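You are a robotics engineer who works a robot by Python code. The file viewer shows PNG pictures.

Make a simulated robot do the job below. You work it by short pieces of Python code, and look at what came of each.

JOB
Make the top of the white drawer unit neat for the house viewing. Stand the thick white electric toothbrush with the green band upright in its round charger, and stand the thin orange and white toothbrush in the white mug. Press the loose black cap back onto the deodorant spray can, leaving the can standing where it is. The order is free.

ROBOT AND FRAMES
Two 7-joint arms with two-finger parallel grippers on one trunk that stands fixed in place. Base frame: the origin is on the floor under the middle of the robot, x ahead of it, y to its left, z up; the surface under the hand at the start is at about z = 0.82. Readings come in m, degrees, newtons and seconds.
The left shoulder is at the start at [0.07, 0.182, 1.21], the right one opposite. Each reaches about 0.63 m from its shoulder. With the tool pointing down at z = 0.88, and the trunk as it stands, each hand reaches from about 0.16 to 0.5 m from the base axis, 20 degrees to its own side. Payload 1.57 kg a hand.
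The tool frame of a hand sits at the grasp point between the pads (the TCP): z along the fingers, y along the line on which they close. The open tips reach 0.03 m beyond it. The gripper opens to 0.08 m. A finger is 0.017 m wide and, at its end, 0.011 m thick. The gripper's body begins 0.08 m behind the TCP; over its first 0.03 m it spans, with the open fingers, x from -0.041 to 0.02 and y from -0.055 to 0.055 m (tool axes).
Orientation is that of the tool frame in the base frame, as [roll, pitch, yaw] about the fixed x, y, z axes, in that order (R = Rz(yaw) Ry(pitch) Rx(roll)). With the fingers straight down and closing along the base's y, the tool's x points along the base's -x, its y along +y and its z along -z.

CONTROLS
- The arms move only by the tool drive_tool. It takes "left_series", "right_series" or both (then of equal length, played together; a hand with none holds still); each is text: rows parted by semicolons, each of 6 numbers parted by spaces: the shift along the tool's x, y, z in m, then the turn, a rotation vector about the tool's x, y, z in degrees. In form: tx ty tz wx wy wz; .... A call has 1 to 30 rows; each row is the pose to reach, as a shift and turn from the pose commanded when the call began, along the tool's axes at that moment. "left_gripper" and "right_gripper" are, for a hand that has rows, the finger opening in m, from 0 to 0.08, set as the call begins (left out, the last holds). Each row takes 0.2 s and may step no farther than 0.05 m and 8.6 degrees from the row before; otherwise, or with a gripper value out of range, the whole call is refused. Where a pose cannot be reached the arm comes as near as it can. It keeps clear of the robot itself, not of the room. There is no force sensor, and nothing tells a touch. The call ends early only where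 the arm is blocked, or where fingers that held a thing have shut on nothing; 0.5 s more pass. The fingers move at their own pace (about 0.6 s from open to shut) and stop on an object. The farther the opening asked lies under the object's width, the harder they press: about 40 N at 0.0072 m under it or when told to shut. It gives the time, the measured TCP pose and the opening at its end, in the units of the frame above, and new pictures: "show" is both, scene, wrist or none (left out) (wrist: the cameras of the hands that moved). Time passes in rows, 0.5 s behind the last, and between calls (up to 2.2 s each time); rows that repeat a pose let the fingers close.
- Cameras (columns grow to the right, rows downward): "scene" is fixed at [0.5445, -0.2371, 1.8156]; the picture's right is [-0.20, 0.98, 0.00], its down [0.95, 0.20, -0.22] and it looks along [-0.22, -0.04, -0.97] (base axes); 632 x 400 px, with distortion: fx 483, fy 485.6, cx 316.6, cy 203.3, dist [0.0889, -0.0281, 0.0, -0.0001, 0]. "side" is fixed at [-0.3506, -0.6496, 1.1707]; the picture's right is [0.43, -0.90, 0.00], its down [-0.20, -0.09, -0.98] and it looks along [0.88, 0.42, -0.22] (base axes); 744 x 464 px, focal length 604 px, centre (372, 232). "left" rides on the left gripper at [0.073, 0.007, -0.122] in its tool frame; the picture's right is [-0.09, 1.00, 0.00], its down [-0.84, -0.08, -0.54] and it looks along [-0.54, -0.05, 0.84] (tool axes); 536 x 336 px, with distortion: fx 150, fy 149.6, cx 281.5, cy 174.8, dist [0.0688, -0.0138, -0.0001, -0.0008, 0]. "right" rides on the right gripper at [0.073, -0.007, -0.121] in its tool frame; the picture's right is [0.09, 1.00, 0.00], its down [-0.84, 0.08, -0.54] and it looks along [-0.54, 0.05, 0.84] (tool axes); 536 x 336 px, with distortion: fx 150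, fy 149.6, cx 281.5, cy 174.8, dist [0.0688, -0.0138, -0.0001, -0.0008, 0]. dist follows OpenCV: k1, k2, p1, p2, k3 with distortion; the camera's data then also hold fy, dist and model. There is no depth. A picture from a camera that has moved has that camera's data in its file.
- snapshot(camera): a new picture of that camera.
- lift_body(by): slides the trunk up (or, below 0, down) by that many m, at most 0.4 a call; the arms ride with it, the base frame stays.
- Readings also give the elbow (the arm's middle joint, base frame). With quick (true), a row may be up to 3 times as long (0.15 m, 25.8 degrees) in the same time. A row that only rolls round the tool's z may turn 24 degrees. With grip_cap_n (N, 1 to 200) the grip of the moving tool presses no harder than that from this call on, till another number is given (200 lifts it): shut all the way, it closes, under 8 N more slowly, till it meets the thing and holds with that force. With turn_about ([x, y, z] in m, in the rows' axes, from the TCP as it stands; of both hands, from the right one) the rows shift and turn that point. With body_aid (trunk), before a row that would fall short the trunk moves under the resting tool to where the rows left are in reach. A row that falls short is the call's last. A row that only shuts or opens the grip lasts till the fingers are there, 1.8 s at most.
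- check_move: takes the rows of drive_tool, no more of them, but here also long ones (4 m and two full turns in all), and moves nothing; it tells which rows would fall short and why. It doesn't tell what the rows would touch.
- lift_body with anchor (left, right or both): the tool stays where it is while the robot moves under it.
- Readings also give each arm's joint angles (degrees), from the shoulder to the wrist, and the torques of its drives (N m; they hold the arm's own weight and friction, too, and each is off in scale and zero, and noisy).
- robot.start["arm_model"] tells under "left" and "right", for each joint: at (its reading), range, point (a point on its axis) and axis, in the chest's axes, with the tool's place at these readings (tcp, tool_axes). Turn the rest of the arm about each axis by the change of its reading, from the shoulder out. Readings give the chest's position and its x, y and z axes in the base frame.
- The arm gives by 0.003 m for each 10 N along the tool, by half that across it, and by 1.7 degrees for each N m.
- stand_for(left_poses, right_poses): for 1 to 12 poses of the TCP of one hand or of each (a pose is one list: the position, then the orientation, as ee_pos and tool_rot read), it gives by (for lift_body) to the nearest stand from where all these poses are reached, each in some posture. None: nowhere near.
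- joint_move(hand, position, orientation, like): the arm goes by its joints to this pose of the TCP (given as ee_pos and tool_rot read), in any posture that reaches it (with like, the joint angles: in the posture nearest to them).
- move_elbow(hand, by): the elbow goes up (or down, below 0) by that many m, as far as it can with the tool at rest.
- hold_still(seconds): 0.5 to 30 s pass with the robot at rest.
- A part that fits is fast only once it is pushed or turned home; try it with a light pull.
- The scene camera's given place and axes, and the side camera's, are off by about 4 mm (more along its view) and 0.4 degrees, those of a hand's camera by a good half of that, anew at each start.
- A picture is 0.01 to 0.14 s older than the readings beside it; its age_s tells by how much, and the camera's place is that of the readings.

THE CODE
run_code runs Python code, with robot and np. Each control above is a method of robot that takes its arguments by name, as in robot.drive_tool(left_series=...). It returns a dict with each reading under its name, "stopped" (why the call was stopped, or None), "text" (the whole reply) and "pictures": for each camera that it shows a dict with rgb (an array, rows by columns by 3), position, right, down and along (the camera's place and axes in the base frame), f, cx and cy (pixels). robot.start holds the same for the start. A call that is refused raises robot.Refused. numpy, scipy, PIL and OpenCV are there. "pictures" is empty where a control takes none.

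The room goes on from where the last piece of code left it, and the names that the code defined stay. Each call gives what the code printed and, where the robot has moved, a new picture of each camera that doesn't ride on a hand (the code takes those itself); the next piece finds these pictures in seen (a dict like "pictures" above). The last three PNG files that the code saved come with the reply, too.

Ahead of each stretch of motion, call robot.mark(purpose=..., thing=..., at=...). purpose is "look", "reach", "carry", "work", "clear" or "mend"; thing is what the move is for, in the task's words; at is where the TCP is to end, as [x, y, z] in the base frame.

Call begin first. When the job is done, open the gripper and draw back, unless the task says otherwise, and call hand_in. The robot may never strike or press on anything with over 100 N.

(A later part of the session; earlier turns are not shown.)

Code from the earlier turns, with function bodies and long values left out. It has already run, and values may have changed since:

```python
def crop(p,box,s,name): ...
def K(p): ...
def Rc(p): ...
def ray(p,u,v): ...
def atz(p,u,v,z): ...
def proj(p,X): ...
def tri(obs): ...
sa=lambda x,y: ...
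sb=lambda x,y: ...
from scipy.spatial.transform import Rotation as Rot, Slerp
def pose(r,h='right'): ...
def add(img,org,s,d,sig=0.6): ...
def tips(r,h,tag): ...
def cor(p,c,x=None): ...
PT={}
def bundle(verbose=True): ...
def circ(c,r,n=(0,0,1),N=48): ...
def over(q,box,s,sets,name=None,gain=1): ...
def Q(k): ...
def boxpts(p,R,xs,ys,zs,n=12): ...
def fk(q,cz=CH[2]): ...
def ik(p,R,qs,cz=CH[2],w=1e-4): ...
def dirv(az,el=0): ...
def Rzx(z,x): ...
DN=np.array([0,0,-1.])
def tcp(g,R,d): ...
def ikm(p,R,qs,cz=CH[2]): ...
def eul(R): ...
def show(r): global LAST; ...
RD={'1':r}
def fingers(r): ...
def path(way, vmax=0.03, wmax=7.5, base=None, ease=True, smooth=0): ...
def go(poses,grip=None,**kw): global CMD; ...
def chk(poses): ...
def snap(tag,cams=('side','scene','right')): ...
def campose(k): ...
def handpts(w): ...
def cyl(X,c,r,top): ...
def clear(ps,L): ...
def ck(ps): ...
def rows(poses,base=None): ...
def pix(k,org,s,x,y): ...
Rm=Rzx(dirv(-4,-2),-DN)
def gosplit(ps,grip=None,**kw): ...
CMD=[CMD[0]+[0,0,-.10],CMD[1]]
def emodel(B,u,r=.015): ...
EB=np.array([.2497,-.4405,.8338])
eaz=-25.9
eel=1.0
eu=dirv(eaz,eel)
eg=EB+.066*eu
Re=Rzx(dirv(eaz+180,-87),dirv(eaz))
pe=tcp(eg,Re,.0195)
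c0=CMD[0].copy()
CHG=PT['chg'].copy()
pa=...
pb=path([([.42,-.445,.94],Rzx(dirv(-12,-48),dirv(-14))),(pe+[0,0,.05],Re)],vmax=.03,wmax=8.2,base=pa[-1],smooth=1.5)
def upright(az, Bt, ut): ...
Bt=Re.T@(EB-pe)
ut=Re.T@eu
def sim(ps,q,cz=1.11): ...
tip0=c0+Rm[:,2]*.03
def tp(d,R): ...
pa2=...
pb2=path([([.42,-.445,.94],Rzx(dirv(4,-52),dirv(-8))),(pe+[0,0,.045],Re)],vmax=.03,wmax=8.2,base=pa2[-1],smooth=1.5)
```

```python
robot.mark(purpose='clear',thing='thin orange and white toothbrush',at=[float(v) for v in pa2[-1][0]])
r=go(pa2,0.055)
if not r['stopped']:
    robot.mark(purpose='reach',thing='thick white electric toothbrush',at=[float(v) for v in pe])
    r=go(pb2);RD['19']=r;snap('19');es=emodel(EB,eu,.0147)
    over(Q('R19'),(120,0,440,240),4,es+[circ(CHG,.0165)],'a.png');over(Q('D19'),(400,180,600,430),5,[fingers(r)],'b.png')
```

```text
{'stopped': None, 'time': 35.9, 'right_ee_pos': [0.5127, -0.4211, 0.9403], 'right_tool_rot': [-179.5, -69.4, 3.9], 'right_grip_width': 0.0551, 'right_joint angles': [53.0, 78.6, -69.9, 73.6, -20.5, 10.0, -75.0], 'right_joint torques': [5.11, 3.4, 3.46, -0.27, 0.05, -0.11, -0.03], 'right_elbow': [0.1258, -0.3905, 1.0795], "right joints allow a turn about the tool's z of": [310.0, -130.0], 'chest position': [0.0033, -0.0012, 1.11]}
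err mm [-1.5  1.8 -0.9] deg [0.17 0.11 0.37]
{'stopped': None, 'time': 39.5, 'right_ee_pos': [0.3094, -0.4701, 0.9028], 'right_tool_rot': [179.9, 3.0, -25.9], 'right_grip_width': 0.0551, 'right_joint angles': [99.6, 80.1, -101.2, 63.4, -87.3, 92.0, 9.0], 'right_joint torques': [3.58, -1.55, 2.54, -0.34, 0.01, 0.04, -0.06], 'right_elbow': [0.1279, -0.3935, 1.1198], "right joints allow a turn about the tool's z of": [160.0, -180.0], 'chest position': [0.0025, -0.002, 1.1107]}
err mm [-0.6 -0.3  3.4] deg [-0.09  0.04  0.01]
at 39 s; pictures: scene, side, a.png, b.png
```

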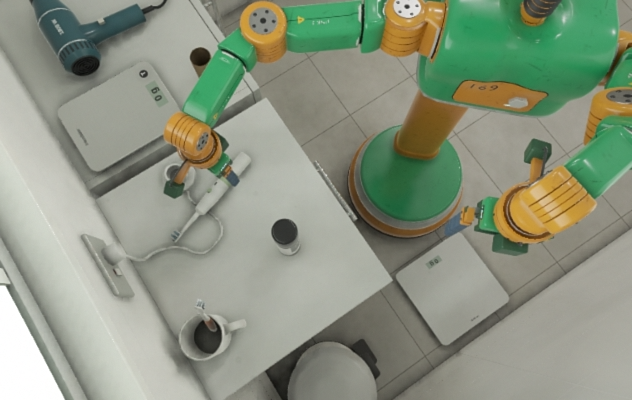

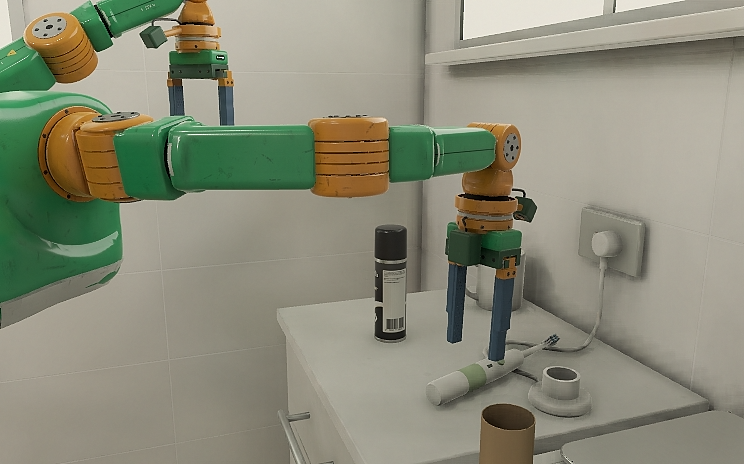

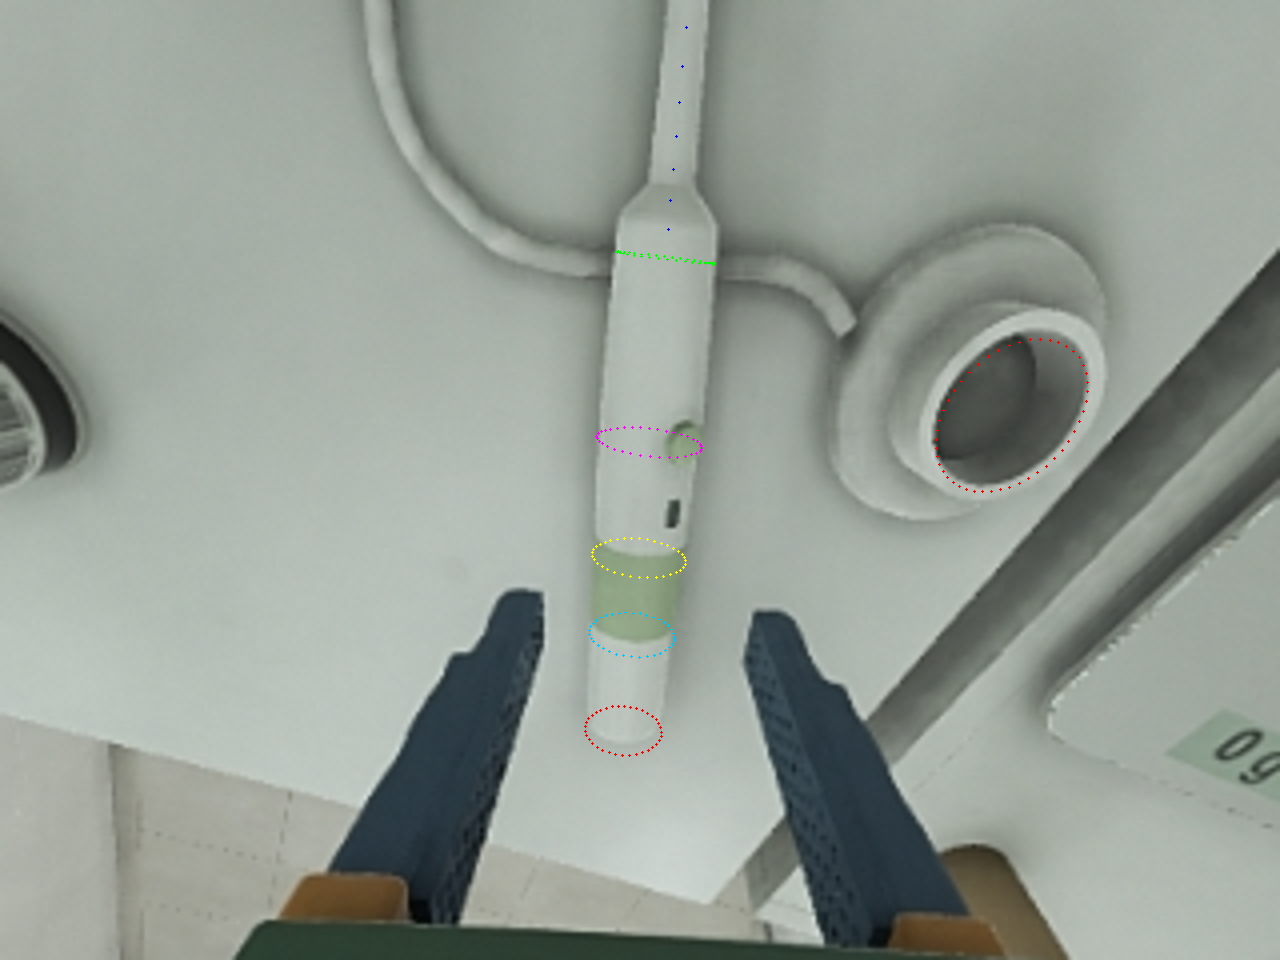

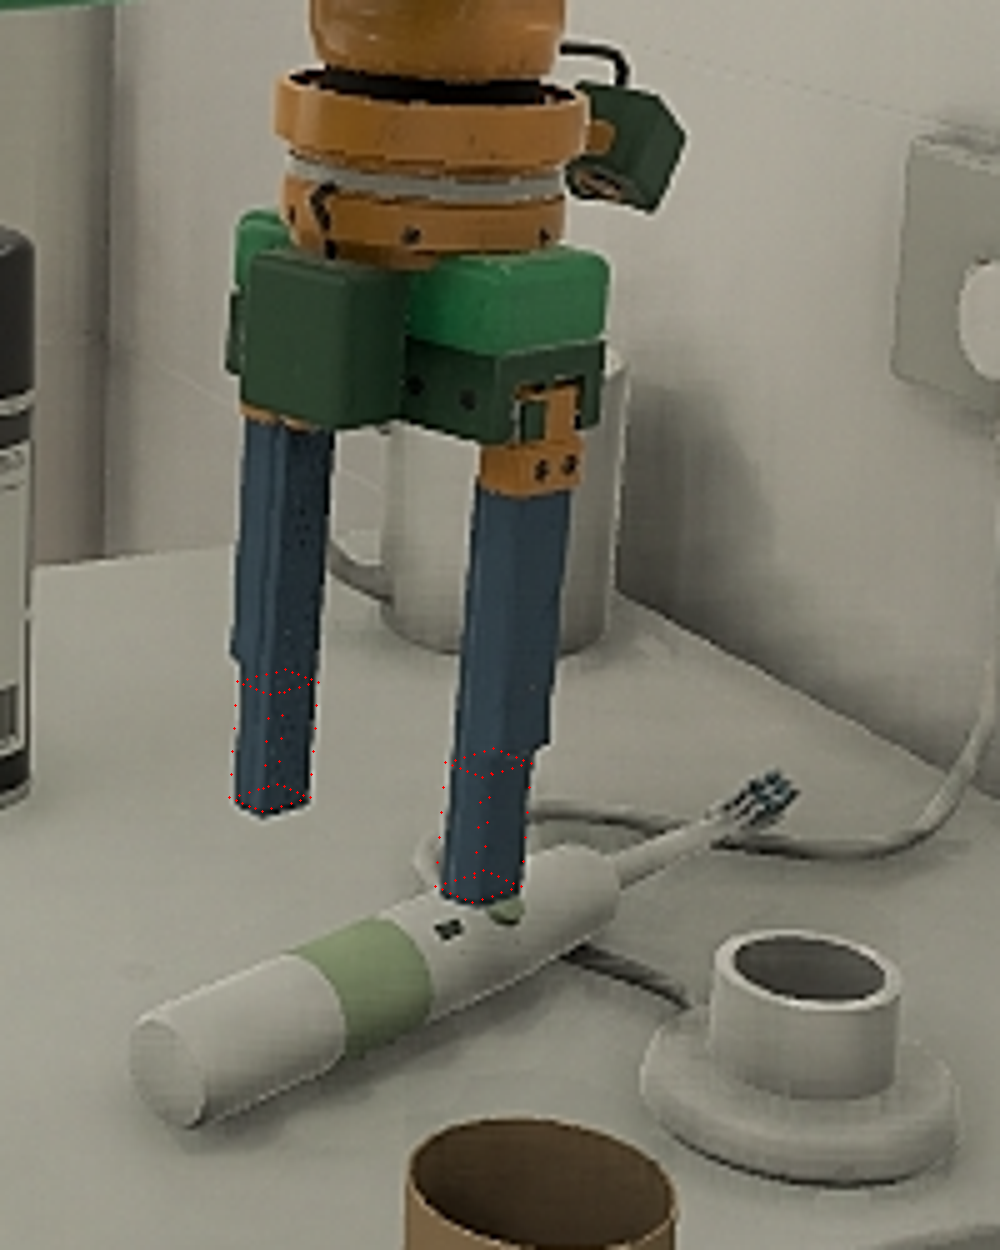

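```python
print(campose('R19')[0]-CMD[0])
pe2=pe+[0.0005,-.0003,-.001]
r=go([(pe2+[0,0,d],Re) for d in (.032,.015,.004,0)]);RD['20']=r;snap('20');p,R=campose('R20');print(p,R.T@(eg-p))
over(Q('R20'),(150,0,470,240),4,es+[circ(CHG,.0165)],'a.png');over(Q('D20'),(400,280,600,430),6,[fingers(r)],'b.png')
```

```text
[-0.0016 -0.0036  0.0007]
{'stopped': None, 'time': 40.7, 'right_ee_pos': [0.3102, -0.4709, 0.8555], 'right_tool_rot': [179.9, 3.0, -25.8], 'right_grip_width': 0.0551, 'right_joint angles': [90.1, 78.0, -103.8, 60.8, -82.9, 81.0, 7.9], 'right_joint torques': [4.65, 0.34, 2.79, -0.11, -0.04, 0.1, -0.04], 'right_elbow': [0.1375, -0.3892, 1.1028], "right joints allow a turn about the tool's z of": [160.0, -180.0], 'chest position': [0.0026, -0.0019, 1.1107]}
err mm [-0.3 -0.8  2.1] deg [-0.09  0.04  0.11]
[ 0.3095 -0.4711  0.8544] [-0.0002 -0.0014  0.0194]
at 41 s; pictures: scene, side, a.png, b.png
```

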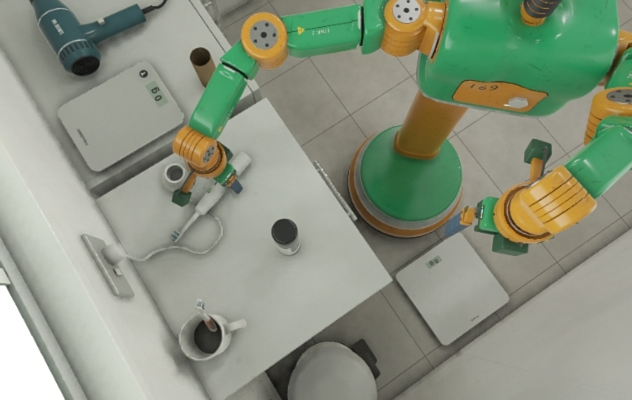

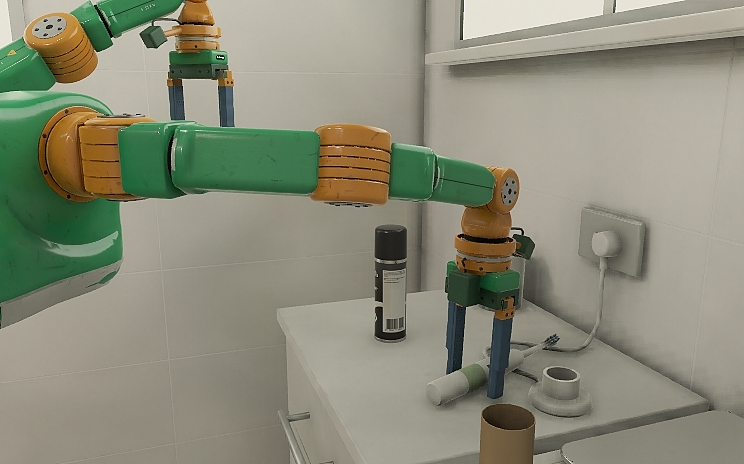

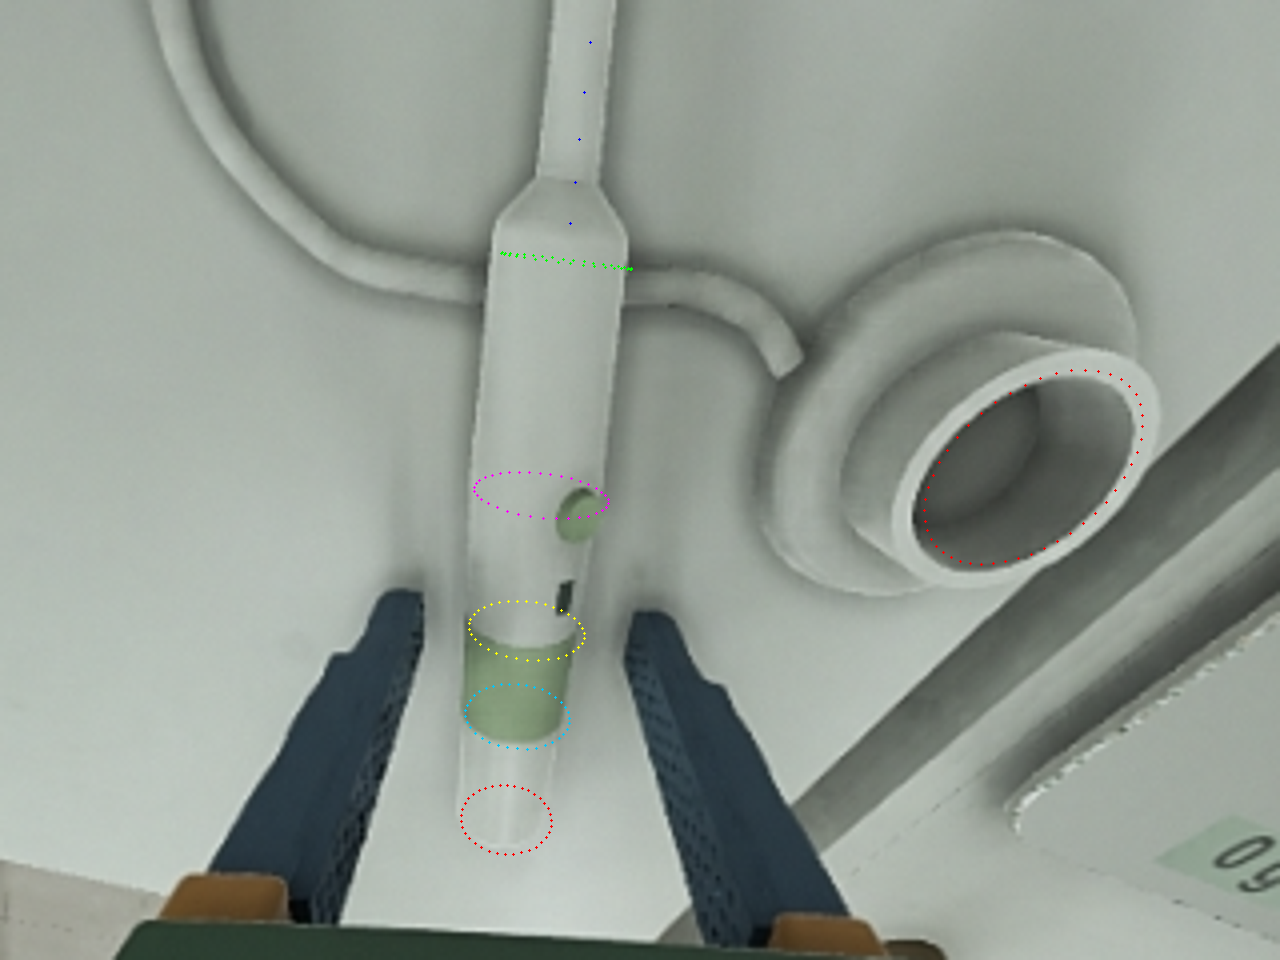

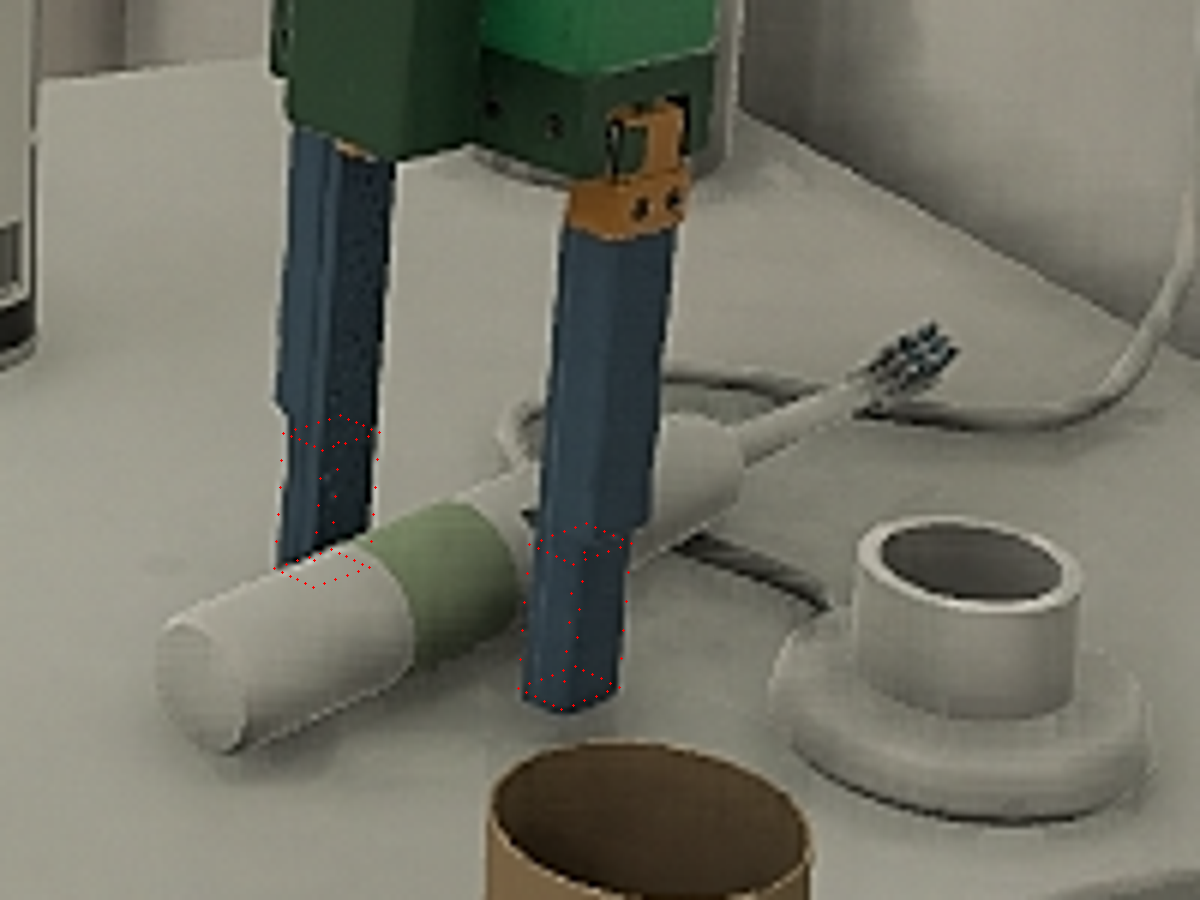

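```python
pe3=pe2-Re[:,1]*.0018
r=go([(pe3,Re)],0.0);RD['21']=r;snap('21');p,R=campose('R21');print(p,R.T@(eg-p))
Bt=R.T@(EB-p);Bt[1]=0;ut=R.T@eu;ut[1]=0;ut/=np.linalg.norm(ut);print(Bt,ut)
EL=np.vstack(emodel(Bt,ut,.0147))
over(Q('R21'),(150,0,470,240),3,[p+EL@R.T,circ(CHG,.0165)],'a.png');over(Q('D21'),(400,280,600,430),6,[p+EL@R.T],'b.png')
V={}
for az in (-20,-25,-30):
    Ru=upright(az,Bt,ut);pu=CHG-Ru@Bt
    sl=Slerp([0,1],Rot.from_matrix([Re,Ru]))
    ps=path([(pe3+[0,0,.035],sl(.03).as_matrix()),(pe3*.6+pu*.4+[0,0,.062],sl(.5).as_matrix()),(pu+[0,.012,.033],sl(.93).as_matrix()),(pu+[0,0,.012],Ru)],vmax=.025,wmax=7.5,smooth=1.2);V[az]=ps
    print(az,len(ps),ck(ps+[(pu+[0,0,-.028],Ru),(pu+[0,0,-.02]-Ru[:,2]*.045,Ru)]))
    clear(ps+[(pu+[0,0,-.028],Ru),(pu+[0,0,-.02]-Ru[:,2]*.045,Ru)],handpts(.05));clear(ps,EL)
    print(sim(ps+[(pu,Ru),(pu+[0,0,-.028],Ru),(pu+[0,0,-.02]-Ru[:,2]*.045,Ru)],np.array(r['right_joint angles']))[-10:])
```

```text
{'stopped': None, 'time': 41.9, 'right_ee_pos': [0.3104, -0.4706, 0.8538], 'right_tool_rot': [-180.0, 3.1, -25.9], 'right_grip_width': 0.0268, 'right_joint angles': [90.0, 78.0, -103.8, 61.3, -82.9, 81.0, 8.4], 'right_joint torques': [4.35, -0.08, 2.71, -0.38, 0.04, 0.16, -0.06], 'right_elbow': [0.1375, -0.3892, 1.1028], "right joints allow a turn about the tool's z of": [160.0, -180.0], 'chest position': [0.0027, -0.0022, 1.1107]}
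err mm [-0.9 -2.1  0.4] deg [0.04 0.09 0.  ]
[ 0.311  -0.4714  0.8539] [-0.0016 -0.001   0.0191]
[-0.0675  0.      0.0239] [ 0.9974  0.     -0.0727]
-20 15 every row is in reach
can mug chg tube plug wall table [0.121 0.181 0.029 0.006 0.092 0.138 0.014] [ 0  0 15 16  0 14  0]
can mug chg tube plug wall table [0.149 0.155 0.011 0.158 0.031 0.083 0.009] [ 0  0 14  4  3  3  0]
[[ 106.    124.   -103.    105.   -103.     44.      7.      0.     -0.03   -0.38    1.08]
 [ 108.    128.   -107.    105.   -102.     35.      2.      0.     -0.04   -0.37    1.07]
 [ 107.    130.   -111.    103.    -95.     22.     -7.      0.     -0.04   -0.36    1.07]
 [ 113.    132.   -116.    100.    -79.     16.    -29.      0.     -0.05   -0.36    1.05]
 [ 126.    137.   -121.     94.    -60.     18.    -58.      0.     -0.04   -0.35    1.01]
 [ 134.    139.   -125.     86.    -40.     22.    -83.      0.     -0.03   -0.34    0.99]
 [ 136.    138.   -128.     81.    -24.     24.   -101.      0.     -0.02   -0.34    0.99]
 [ 136.    137.   -132.     78.    -14.     25.   -110.      0.     -0.02   -0.34    0.99]
 [ 143.    139.   -136.     70.    -15.     29.   -114.      0.     -0.01   -0.34    0.98]
 [ 126.    142.   -133.     81.      5.     30.   -126.      0.     -0.05   -0.33    1.  ]]
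-25 15 every row is in reach
can mug chg tube plug wall table [0.121 0.181 0.029 0.024 0.092 0.14  0.014] [ 0  0 15 15  0  0  0]
can mug chg tube plug wall table [0.149 0.155 0.011 0.158 0.031 0.083 0.009] [ 0  0 14  4  3  3  0]
[[ 105.    123.   -103.    109.   -110.     45.     16.      0.     -0.03   -0.38    1.08]
 [ 107.    127.   -107.    109.   -113.     35.     15.      0.     -0.04   -0.37    1.07]
 [ 106.    130.   -111.    108.   -116.     22.     15.      0.     -0.05   -0.36    1.07]
 [ 106.    131.   -116.    105.   -120.      9.     17.      0.     -0.05   -0.36    1.06]
 [ 111.    131.   -123.     99.   -121.     -3.     14.      0.     -0.05   -0.36    1.05]
 [ 113.    129.   -131.     93.   -119.    -15.     12.      0.     -0.04   -0.36    1.05]
 [ 118.    129.   -136.     88.   -124.    -20.     15.      0.     -0.03   -0.36    1.04]
 [ 122.    130.   -139.     85.   -131.    -20.     19.      0.     -0.03   -0.36    1.03]
 [ 132.    133.   -145.     78.   -145.    -22.     27.      0.     -0.02   -0.35    1.  ]
 [ 117.    138.   -138.     90.   -135.    -25.     20.      0.     -0.06   -0.34    1.02]]
-30 15 every row is in reach
can mug chg tube plug wall table [0.121 0.181 0.029 0.042 0.092 0.14  0.014] [ 0  0 15 16  0  0  0]
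can mug chg tube plug wall table [0.149 0.155 0.011 0.159 0.031 0.082 0.009] [ 0  0 14  4  3  3  0]
[[ 105.    123.   -103.    111.   -117.     46.     25.      0.     -0.02   -0.38    1.08]
 [ 108.    127.   -108.    112.   -123.     38.     26.      0.     -0.04   -0.37    1.07]
 [ 109.    130.   -113.    112.   -132.     27.     31.      0.     -0.04   -0.36    1.06]
 [ 112.    133.   -118.    109.   -144.     17.     38.      0.     -0.05   -0.36    1.05]
 [ 123.    138.   -125.    105.   -146.     10.     31.      0.     -0.05   -0.34    1.02]
 [ 129.    140.   -129.     99.   -145.      1.     24.      0.     -0.04   -0.34    1.  ]
 [ 132.    140.   -133.     94.   -141.     -5.     19.      0.     -0.03   -0.34    0.99]
 [ 133.    139.   -136.     91.   -134.     -8.     12.      0.     -0.03   -0.34    0.99]
 [ 136.    139.   -142.     84.   -137.    -14.     13.      0.     -0.02   -0.34    0.99]
 [ 118.    141.   -139.     97.   -114.    -21.     -4.      0.     -0.06   -0.33    1.02]]
at 42 s; pictures: scene, side, a.png, b.png
```

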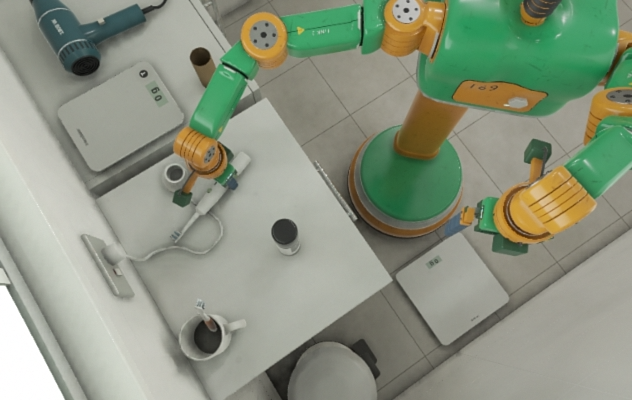

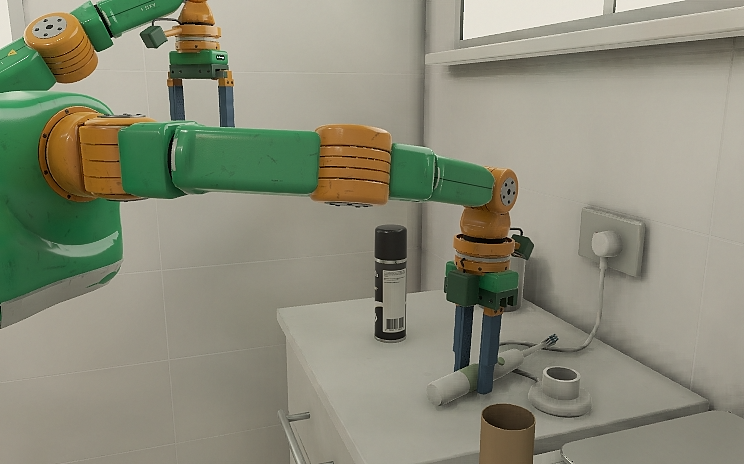

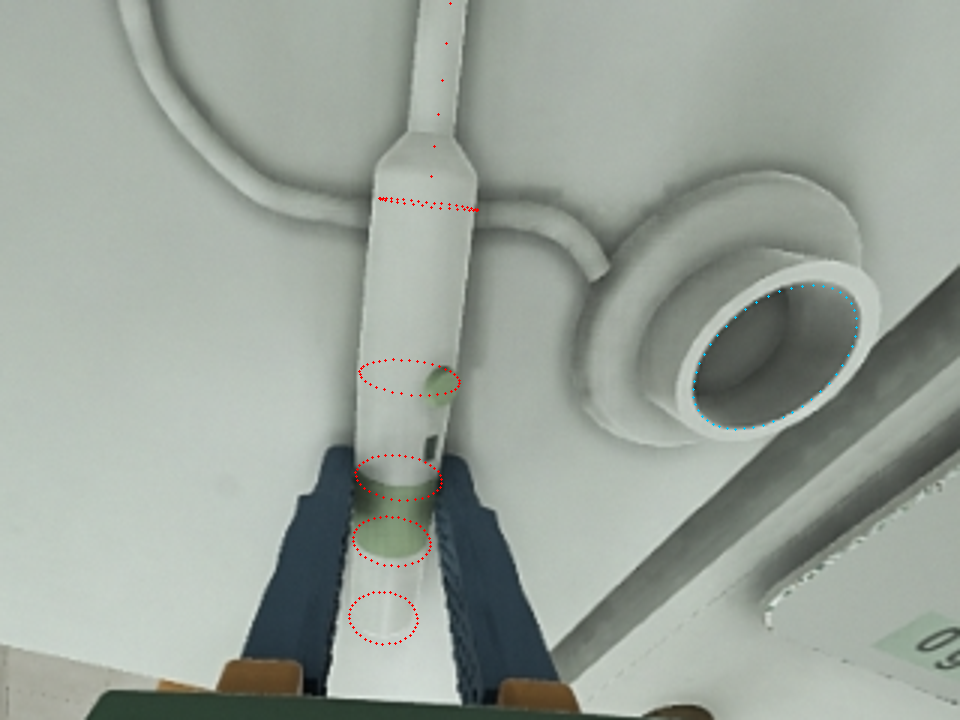

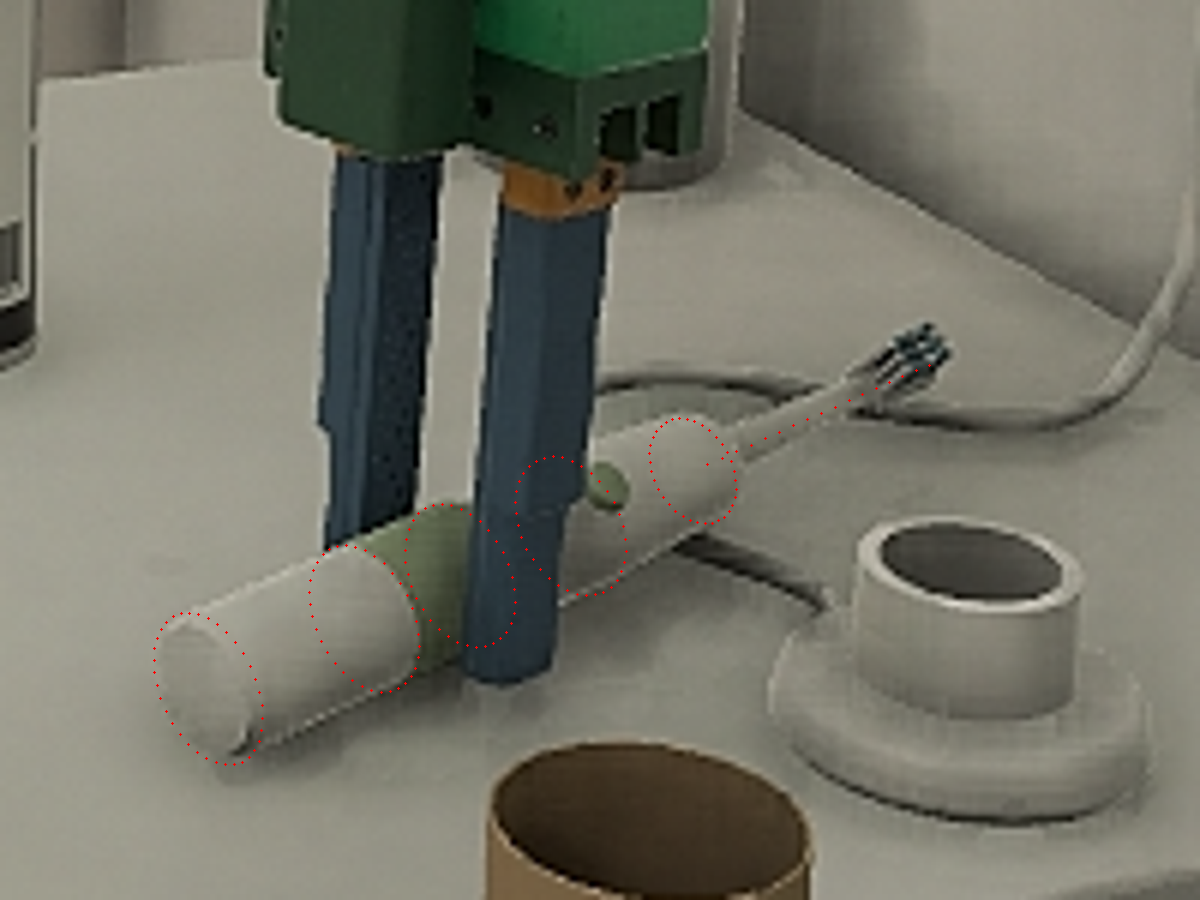

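```python
qn=np.array(RD['21']['right_joint angles']);V={}
for az in (-42,):
  Ru=upright(az,Bt,ut);pu=CHG-Ru@Bt
  for azm in (-12,-18,-24):
   for off in ([.0,.02,.03],[.02,.04,.025]):
    Rmid=upright(azm,Bt,ut);sl=Slerp([0,1],Rot.from_matrix([Re,Rmid]));pmid=pu+off
    ps=path([(pe3+[0,0,.035],sl(.03).as_matrix()),(pe3*.5+pmid*.5+[0,0,.035],sl(.5).as_matrix()),(pmid,sl(.97).as_matrix()),(pu+[0,0,.013],Ru)],vmax=.025,wmax=7.5,smooth=1.5);V[az,azm,off[0]]=ps
    tail=[(pu,Ru),(pu+[0,0,-.028],Ru),(pu+[0,0,-.02]-Ru[:,2]*.045,Ru)]
    print(az,azm,off,len(ps),ck(ps+tail))
    clear(ps+tail,handpts(.05));clear(ps,EL)
    print(sim(ps+tail,qn)[-13::2])
```

```text
-42 -12 [0.0, 0.02, 0.03] 19 every row is in reach
can mug chg tube plug wall table [0.121 0.181 0.029 0.047 0.092 0.14  0.014] [ 0  0 20 14  0  0  0]
can mug chg tube plug wall table [0.149 0.155 0.012 0.159 0.032 0.085 0.009] [ 0  1 18  4  3  3  0]
[[ 111.    127.   -107.    102.    -91.     39.    -11.      0.     -0.03   -0.37    1.06]
 [ 117.    133.   -115.     97.    -68.     26.    -42.      0.     -0.04   -0.36    1.04]
 [ 125.    137.   -123.     92.    -38.     21.    -79.      0.     -0.04   -0.35    1.02]
 [ 129.    140.   -129.     98.    -23.      4.    -97.      0.     -0.04   -0.34    1.  ]
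 [ 128.    136.   -138.    104.    -47.    -22.    -71.      0.     -0.03   -0.34    1.01]
 [ 128.    133.   -145.    101.    -53.    -30.    -63.      0.     -0.03   -0.35    1.01]
 [ 120.    139.   -147.    109.    -63.    -35.    -55.      0.     -0.06   -0.33    1.01]]
-42 -12 [0.02, 0.04, 0.025] 19 every row is in reach
can mug chg tube plug wall table [0.121 0.181 0.029 0.061 0.092 0.14  0.014] [ 0  0 20 14  0  0  0]
can mug chg tube plug wall table [0.149 0.154 0.012 0.163 0.032 0.084 0.009] [ 0  2 18  0  3  3  0]
[[ 108.    125.   -109.    105.    -97.     35.     -2.      0.     -0.03   -0.37    1.07]
 [ 116.    131.   -119.    102.    -77.     20.    -31.      0.     -0.04   -0.36    1.04]
 [ 128.    137.   -126.     97.    -48.     16.    -71.      0.     -0.04   -0.35    1.01]
 [ 131.    140.   -131.    100.    -38.      1.    -85.      0.     -0.04   -0.33    1.  ]
 [ 123.    132.   -140.    104.    -51.    -27.    -63.      0.     -0.03   -0.35    1.02]
 [ 127.    132.   -145.    101.    -53.    -31.    -62.      0.     -0.03   -0.35    1.01]
 [ 120.    139.   -147.    109.    -63.    -35.    -55.      0.     -0.06   -0.33    1.01]]
-42 -18 [0.0, 0.02, 0.03] 18 every row is in reach
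can mug chg tube plug wall table [0.121 0.181 0.029 0.061 0.092 0.14  0.014] [ 0  0 19 13  0  0  0]
can mug chg tube plug wall table [0.149 0.155 0.012 0.159 0.032 0.084 0.009] [ 0  0 17  4  3  3  0]
[[ 106.    123.   -104.    106.   -102.     44.      7.      0.     -0.03   -0.38    1.08]
 [ 106.    130.   -111.    105.    -96.     22.     -5.      0.     -0.05   -0.36    1.07]
 [ 120.    136.   -121.    100.    -65.     14.    -49.      0.     -0.05   -0.35    1.03]
 [ 128.    140.   -128.    100.    -50.      3.    -71.      0.     -0.04   -0.34    1.  ]
 [ 119.    130.   -140.    104.    -53.    -29.    -57.      0.     -0.03   -0.36    1.03]
 [ 127.    132.   -145.    101.    -53.    -31.    -61.      0.     -0.03   -0.35    1.01]
 [ 120.    139.   -147.    109.    -63.    -35.    -55.      0.     -0.06   -0.33    1.01]]
-42 -18 [0.02, 0.04, 0.025] 18 every row is in reach
can mug chg tube plug wall table [0.121 0.181 0.029 0.075 0.092 0.14  0.014] [ 0  0 19 14  0  0  0]
can mug chg tube plug wall table [0.149 0.155 0.012 0.163 0.031 0.084 0.009] [ 0  1 17  0  3  3  0]
[[ 104.    121.   -105.    108.   -107.     42.     14.      0.     -0.02   -0.38    1.08]
 [ 107.    128.   -114.    109.   -111.     22.     10.      0.     -0.04   -0.37    1.07]
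 [ 110.    130.   -125.    104.   -114.     -1.      7.      0.     -0.04   -0.36    1.05]
 [ 111.    128.   -134.    102.    -77.    -19.    -30.      0.     -0.04   -0.37    1.05]
 [  82.    110.   -129.    104.    -52.    -53.    -32.      0.      0.01   -0.39    1.1 ]
 [  72.    103.   -128.    101.    -48.    -62.    -27.      0.      0.04   -0.4     1.11]
 [  58.    101.   -127.    109.    -49.    -77.    -23.      0.      0.04   -0.4     1.11]]
-42 -24 [0.0, 0.02, 0.03] 17 every row is in reach
can mug chg tube plug wall table [0.121 0.181 0.029 0.073 0.092 0.14  0.014] [ 0  0 18 13  0  0  0]
can mug chg tube plug wall table [0.149 0.155 0.012 0.159 0.032 0.083 0.009] [ 0  0 16  4  3  3  0]
[[ 103.    119.   -101.    107.   -107.     52.     18.      0.     -0.01   -0.38    1.09]
 [ 107.    128.   -108.    111.   -115.     34.     17.      0.     -0.04   -0.37    1.07]
 [ 108.    132.   -118.    108.   -128.     10.     23.      0.     -0.05   -0.36    1.06]
 [ 127.    140.   -127.    104.   -144.      5.     25.      0.     -0.05   -0.34    1.01]
 [ 142.    147.   -130.    102.   -164.     12.     33.     10.     -0.02   -0.32    0.96]
 [ 145.    147.   -132.     98.   -164.     11.     31.     19.     -0.02   -0.32    0.96]
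 [ 131.    147.   -131.    102.   -164.      6.     40.     41.9    -0.05   -0.32    0.99]]
-42 -24 [0.02, 0.04, 0.025] 17 every row is in reach
can mug chg tube plug wall table [0.121 0.181 0.029 0.08  0.092 0.14  0.014] [ 0  0 18 19  0  0  0]
can mug chg tube plug wall table [0.149 0.155 0.012 0.163 0.031 0.083 0.009] [ 0  1 16  0  3  3  0]
[[ 102.    117.   -101.    109.   -110.     52.     23.      0.     -0.     -0.39    1.09]
 [ 108.    125.   -111.    113.   -123.     35.     26.      0.     -0.03   -0.37    1.07]
 [ 115.    132.   -122.    111.   -144.     16.     36.      0.     -0.04   -0.36    1.04]
 [ 134.    143.   -130.    107.   -147.     11.     22.      0.     -0.04   -0.33    0.98]
 [ 143.    147.   -131.    103.   -164.     13.     32.     11.3    -0.02   -0.32    0.96]
 [ 145.    147.   -132.     98.   -164.     11.     31.     19.     -0.02   -0.32    0.96]
 [ 131.    147.   -131.    102.   -164.      6.     40.     41.9    -0.05   -0.32    0.99]]
at 42 s; pictures: scene, side
```

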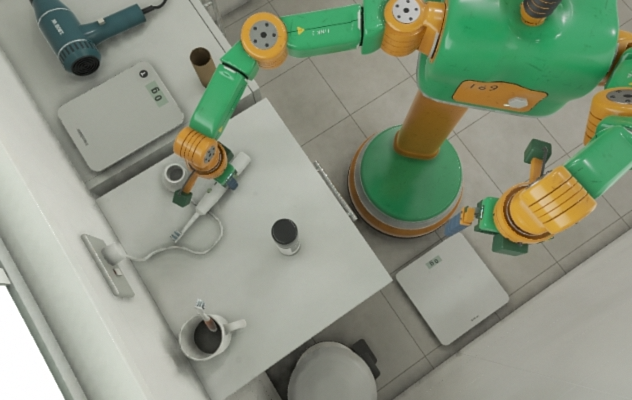

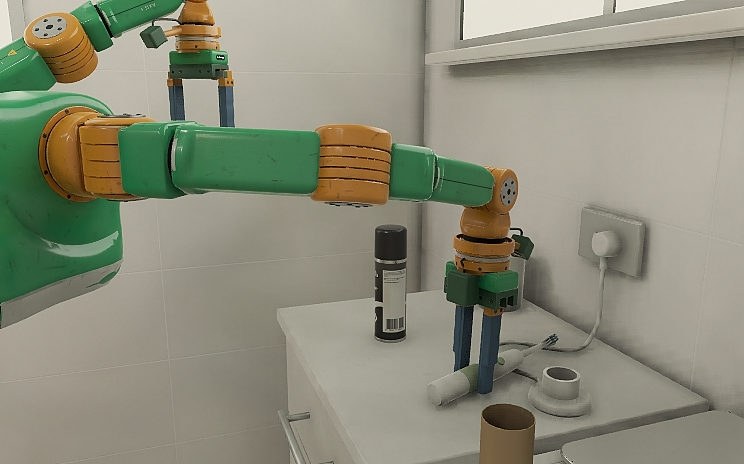

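```python
Ru=upright(-40,Bt,ut);pu=CHG-Ru@Bt
Rmid=upright(-17,Bt,ut);sl=Slerp([0,1],Rot.from_matrix([Re,Rmid]));pmid=pu+[.018,.04,.022]
ps=path([(pe3+[0,0,.035],sl(.03).as_matrix()),(pe3*.5+pmid*.5+[0,0,.033],sl(.5).as_matrix()),(pmid,sl(.97).as_matrix()),(pu+[0,0,.012],Ru)],vmax=.023,wmax=7,smooth=1.5)
tail=[(pu,Ru),(pu+[0,0,-.028],Ru),(pu+[0,0,-.02]-Ru[:,2]*.045,Ru)]
t=ck(ps+tail);print(t,len(ps));clear(ps+tail,handpts(.05));clear(ps,EL)
if 'every row' in t:
    robot.mark(purpose='carry',thing='thick white electric toothbrush',at=[float(v) for v in pu+[0,0,-.025]])
    r=go(ps);RD['22']=r;snap('22');p,R=campose('R22');print(p-CMD[0],p+R@Bt-CHG)
    ss=[p+EL@R.T,circ(CHG,.0165),circ(CHG,.0203)]
    over(Q('R22'),(200,60,360,240),5,ss,'a.png');over(Q('D22'),(500,150,640,425),4,ss,'b.png');over(Q('S22'),(120,120,220,205),11,ss,'c.png')
```

```text
every row is in reach 19
can mug chg tube plug wall table [0.121 0.181 0.029 0.069 0.091 0.14  0.013] [ 0  0 20 15  0  0  0]
can mug chg tube plug wall table [0.149 0.155 0.011 0.163 0.032 0.084 0.008] [ 0  2 18  0  3  3  0]
{'stopped': None, 'time': 46.7, 'right_ee_pos': [0.3058, -0.5575, 0.9373], 'right_tool_rot': [179.5, -85.7, -39.2], 'right_grip_width': 0.0268, 'right_joint angles': [117.5, 128.7, -139.7, 104.4, -53.0, -31.5, -55.7], 'right_joint torques': [1.01, -3.14, 4.1, 1.32, -0.56, -0.6, -0.05], 'right_elbow': [-0.0328, -0.3584, 1.035], "right joints allow a turn about the tool's z of": [280.0, -140.0], 'chest position': [0.0023, -0.003, 1.1093]}
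err mm [-1.   0.4  0.8] deg [0.05 0.12 0.3 ]
[-0.0009 -0.0005  0.0039] [-0.001  -0.0006  0.0159]
at 47 s; pictures: scene, side, a.png, b.png, c.png
```

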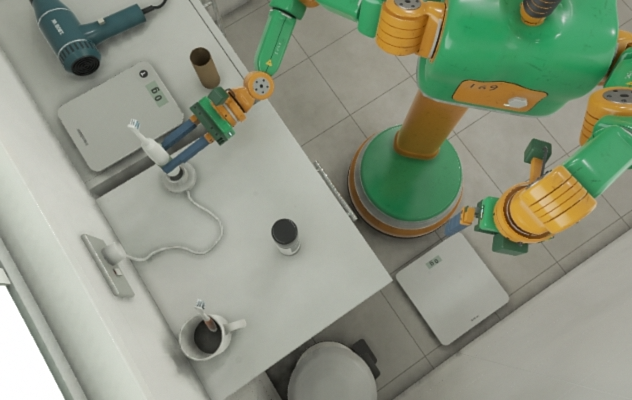

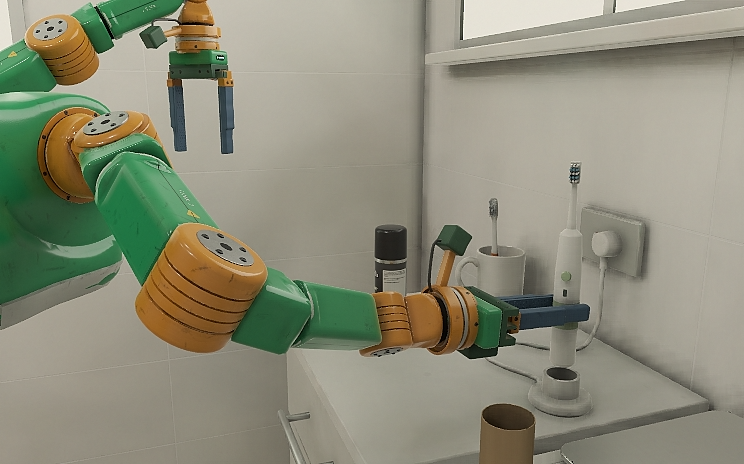

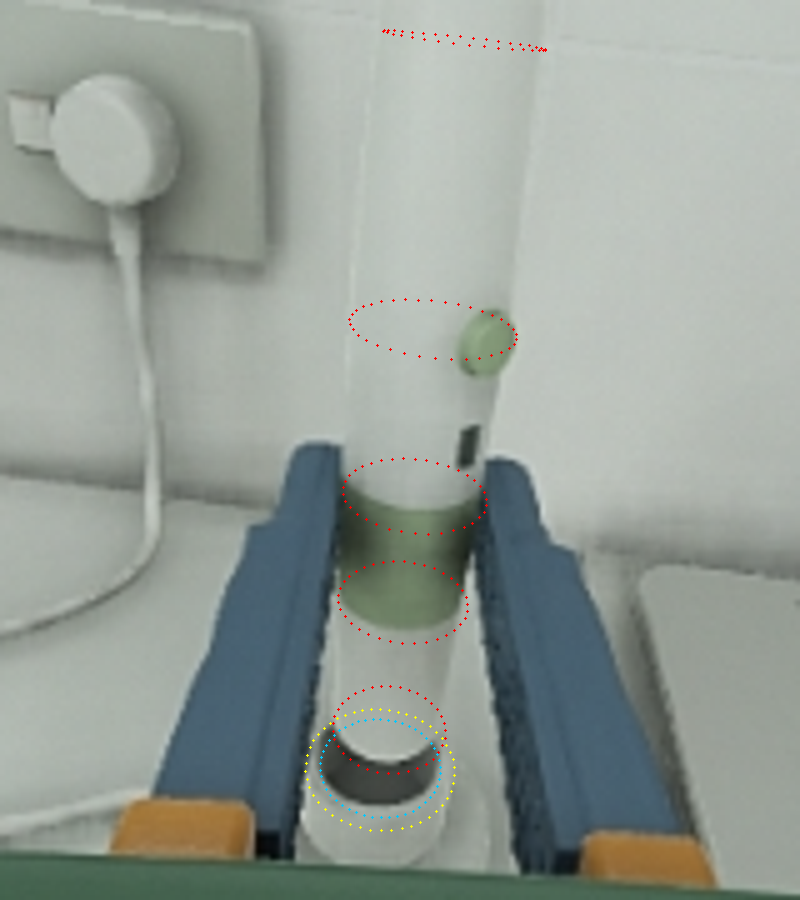

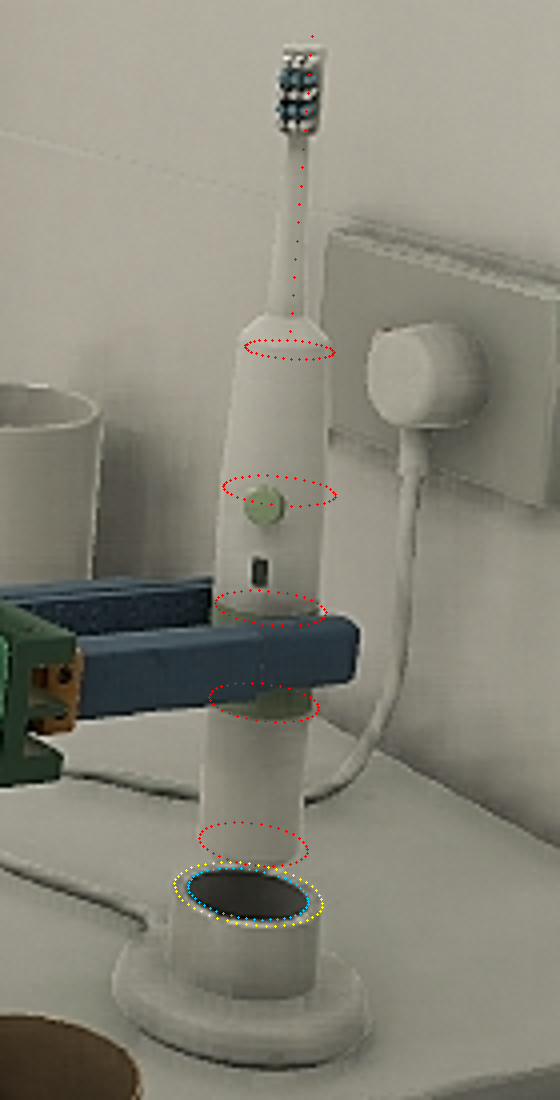

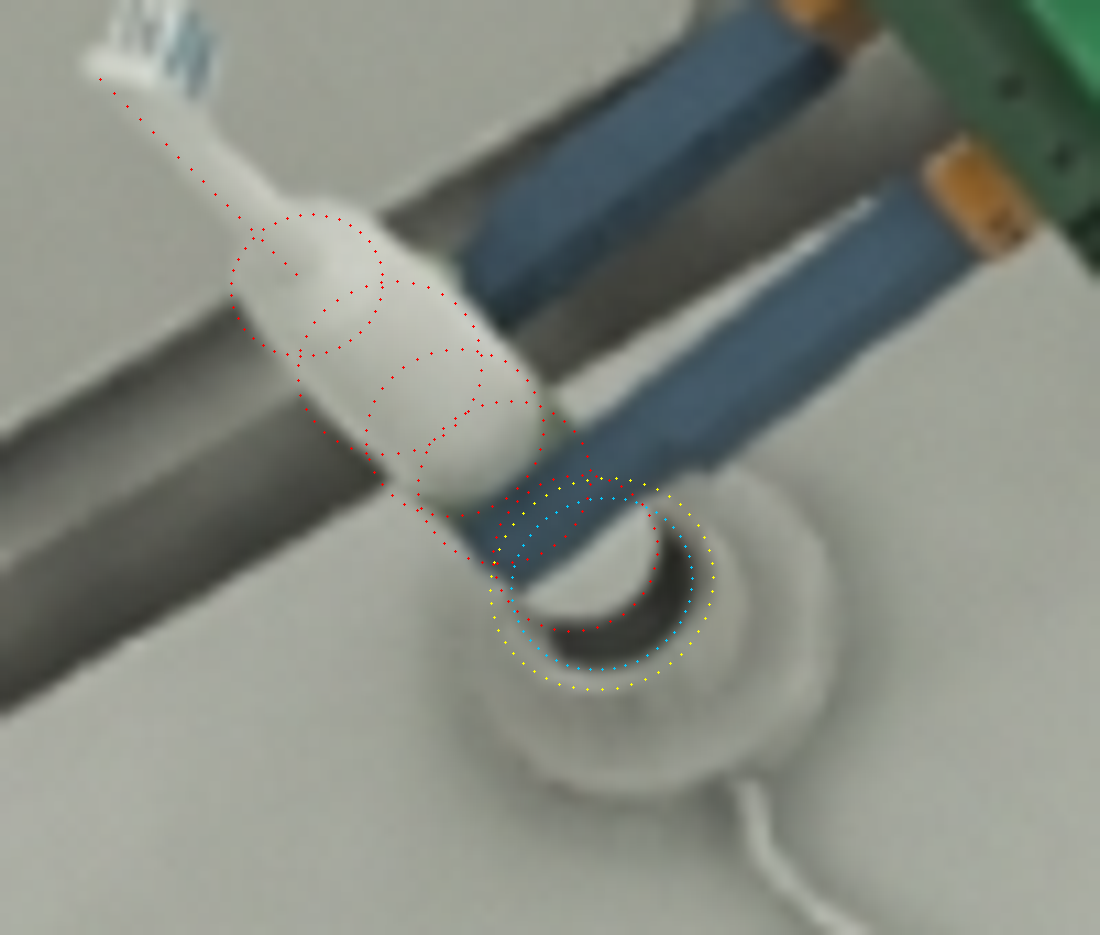

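```python
snap('23');p,R=campose('R23');print(p-CMD[0],p+R@Bt-CHG)
B0=CHG+[0,0,.0135]
ss=[np.vstack([circ(B0+[0,0,.002],.0135),circ(B0+[0,0,.045],.0143),circ(B0+[0,0,.15],.012),np.linspace(B0+[0,0,.16],B0+[0,0,.228],12)]),circ(CHG,.0165)]
over(Q('R23'),(245,170,315,240),12,ss,'a.png');over(Q('D23'),(530,290,600,400),10,ss,'b.png');over(Q('S23'),(120,110,205,200),12,ss,'c.png');
```

```text
[-0.0009 -0.0005  0.0039] [-0.001  -0.0006  0.0159]
at 47 s; pictures: a.png, b.png, c.png
```

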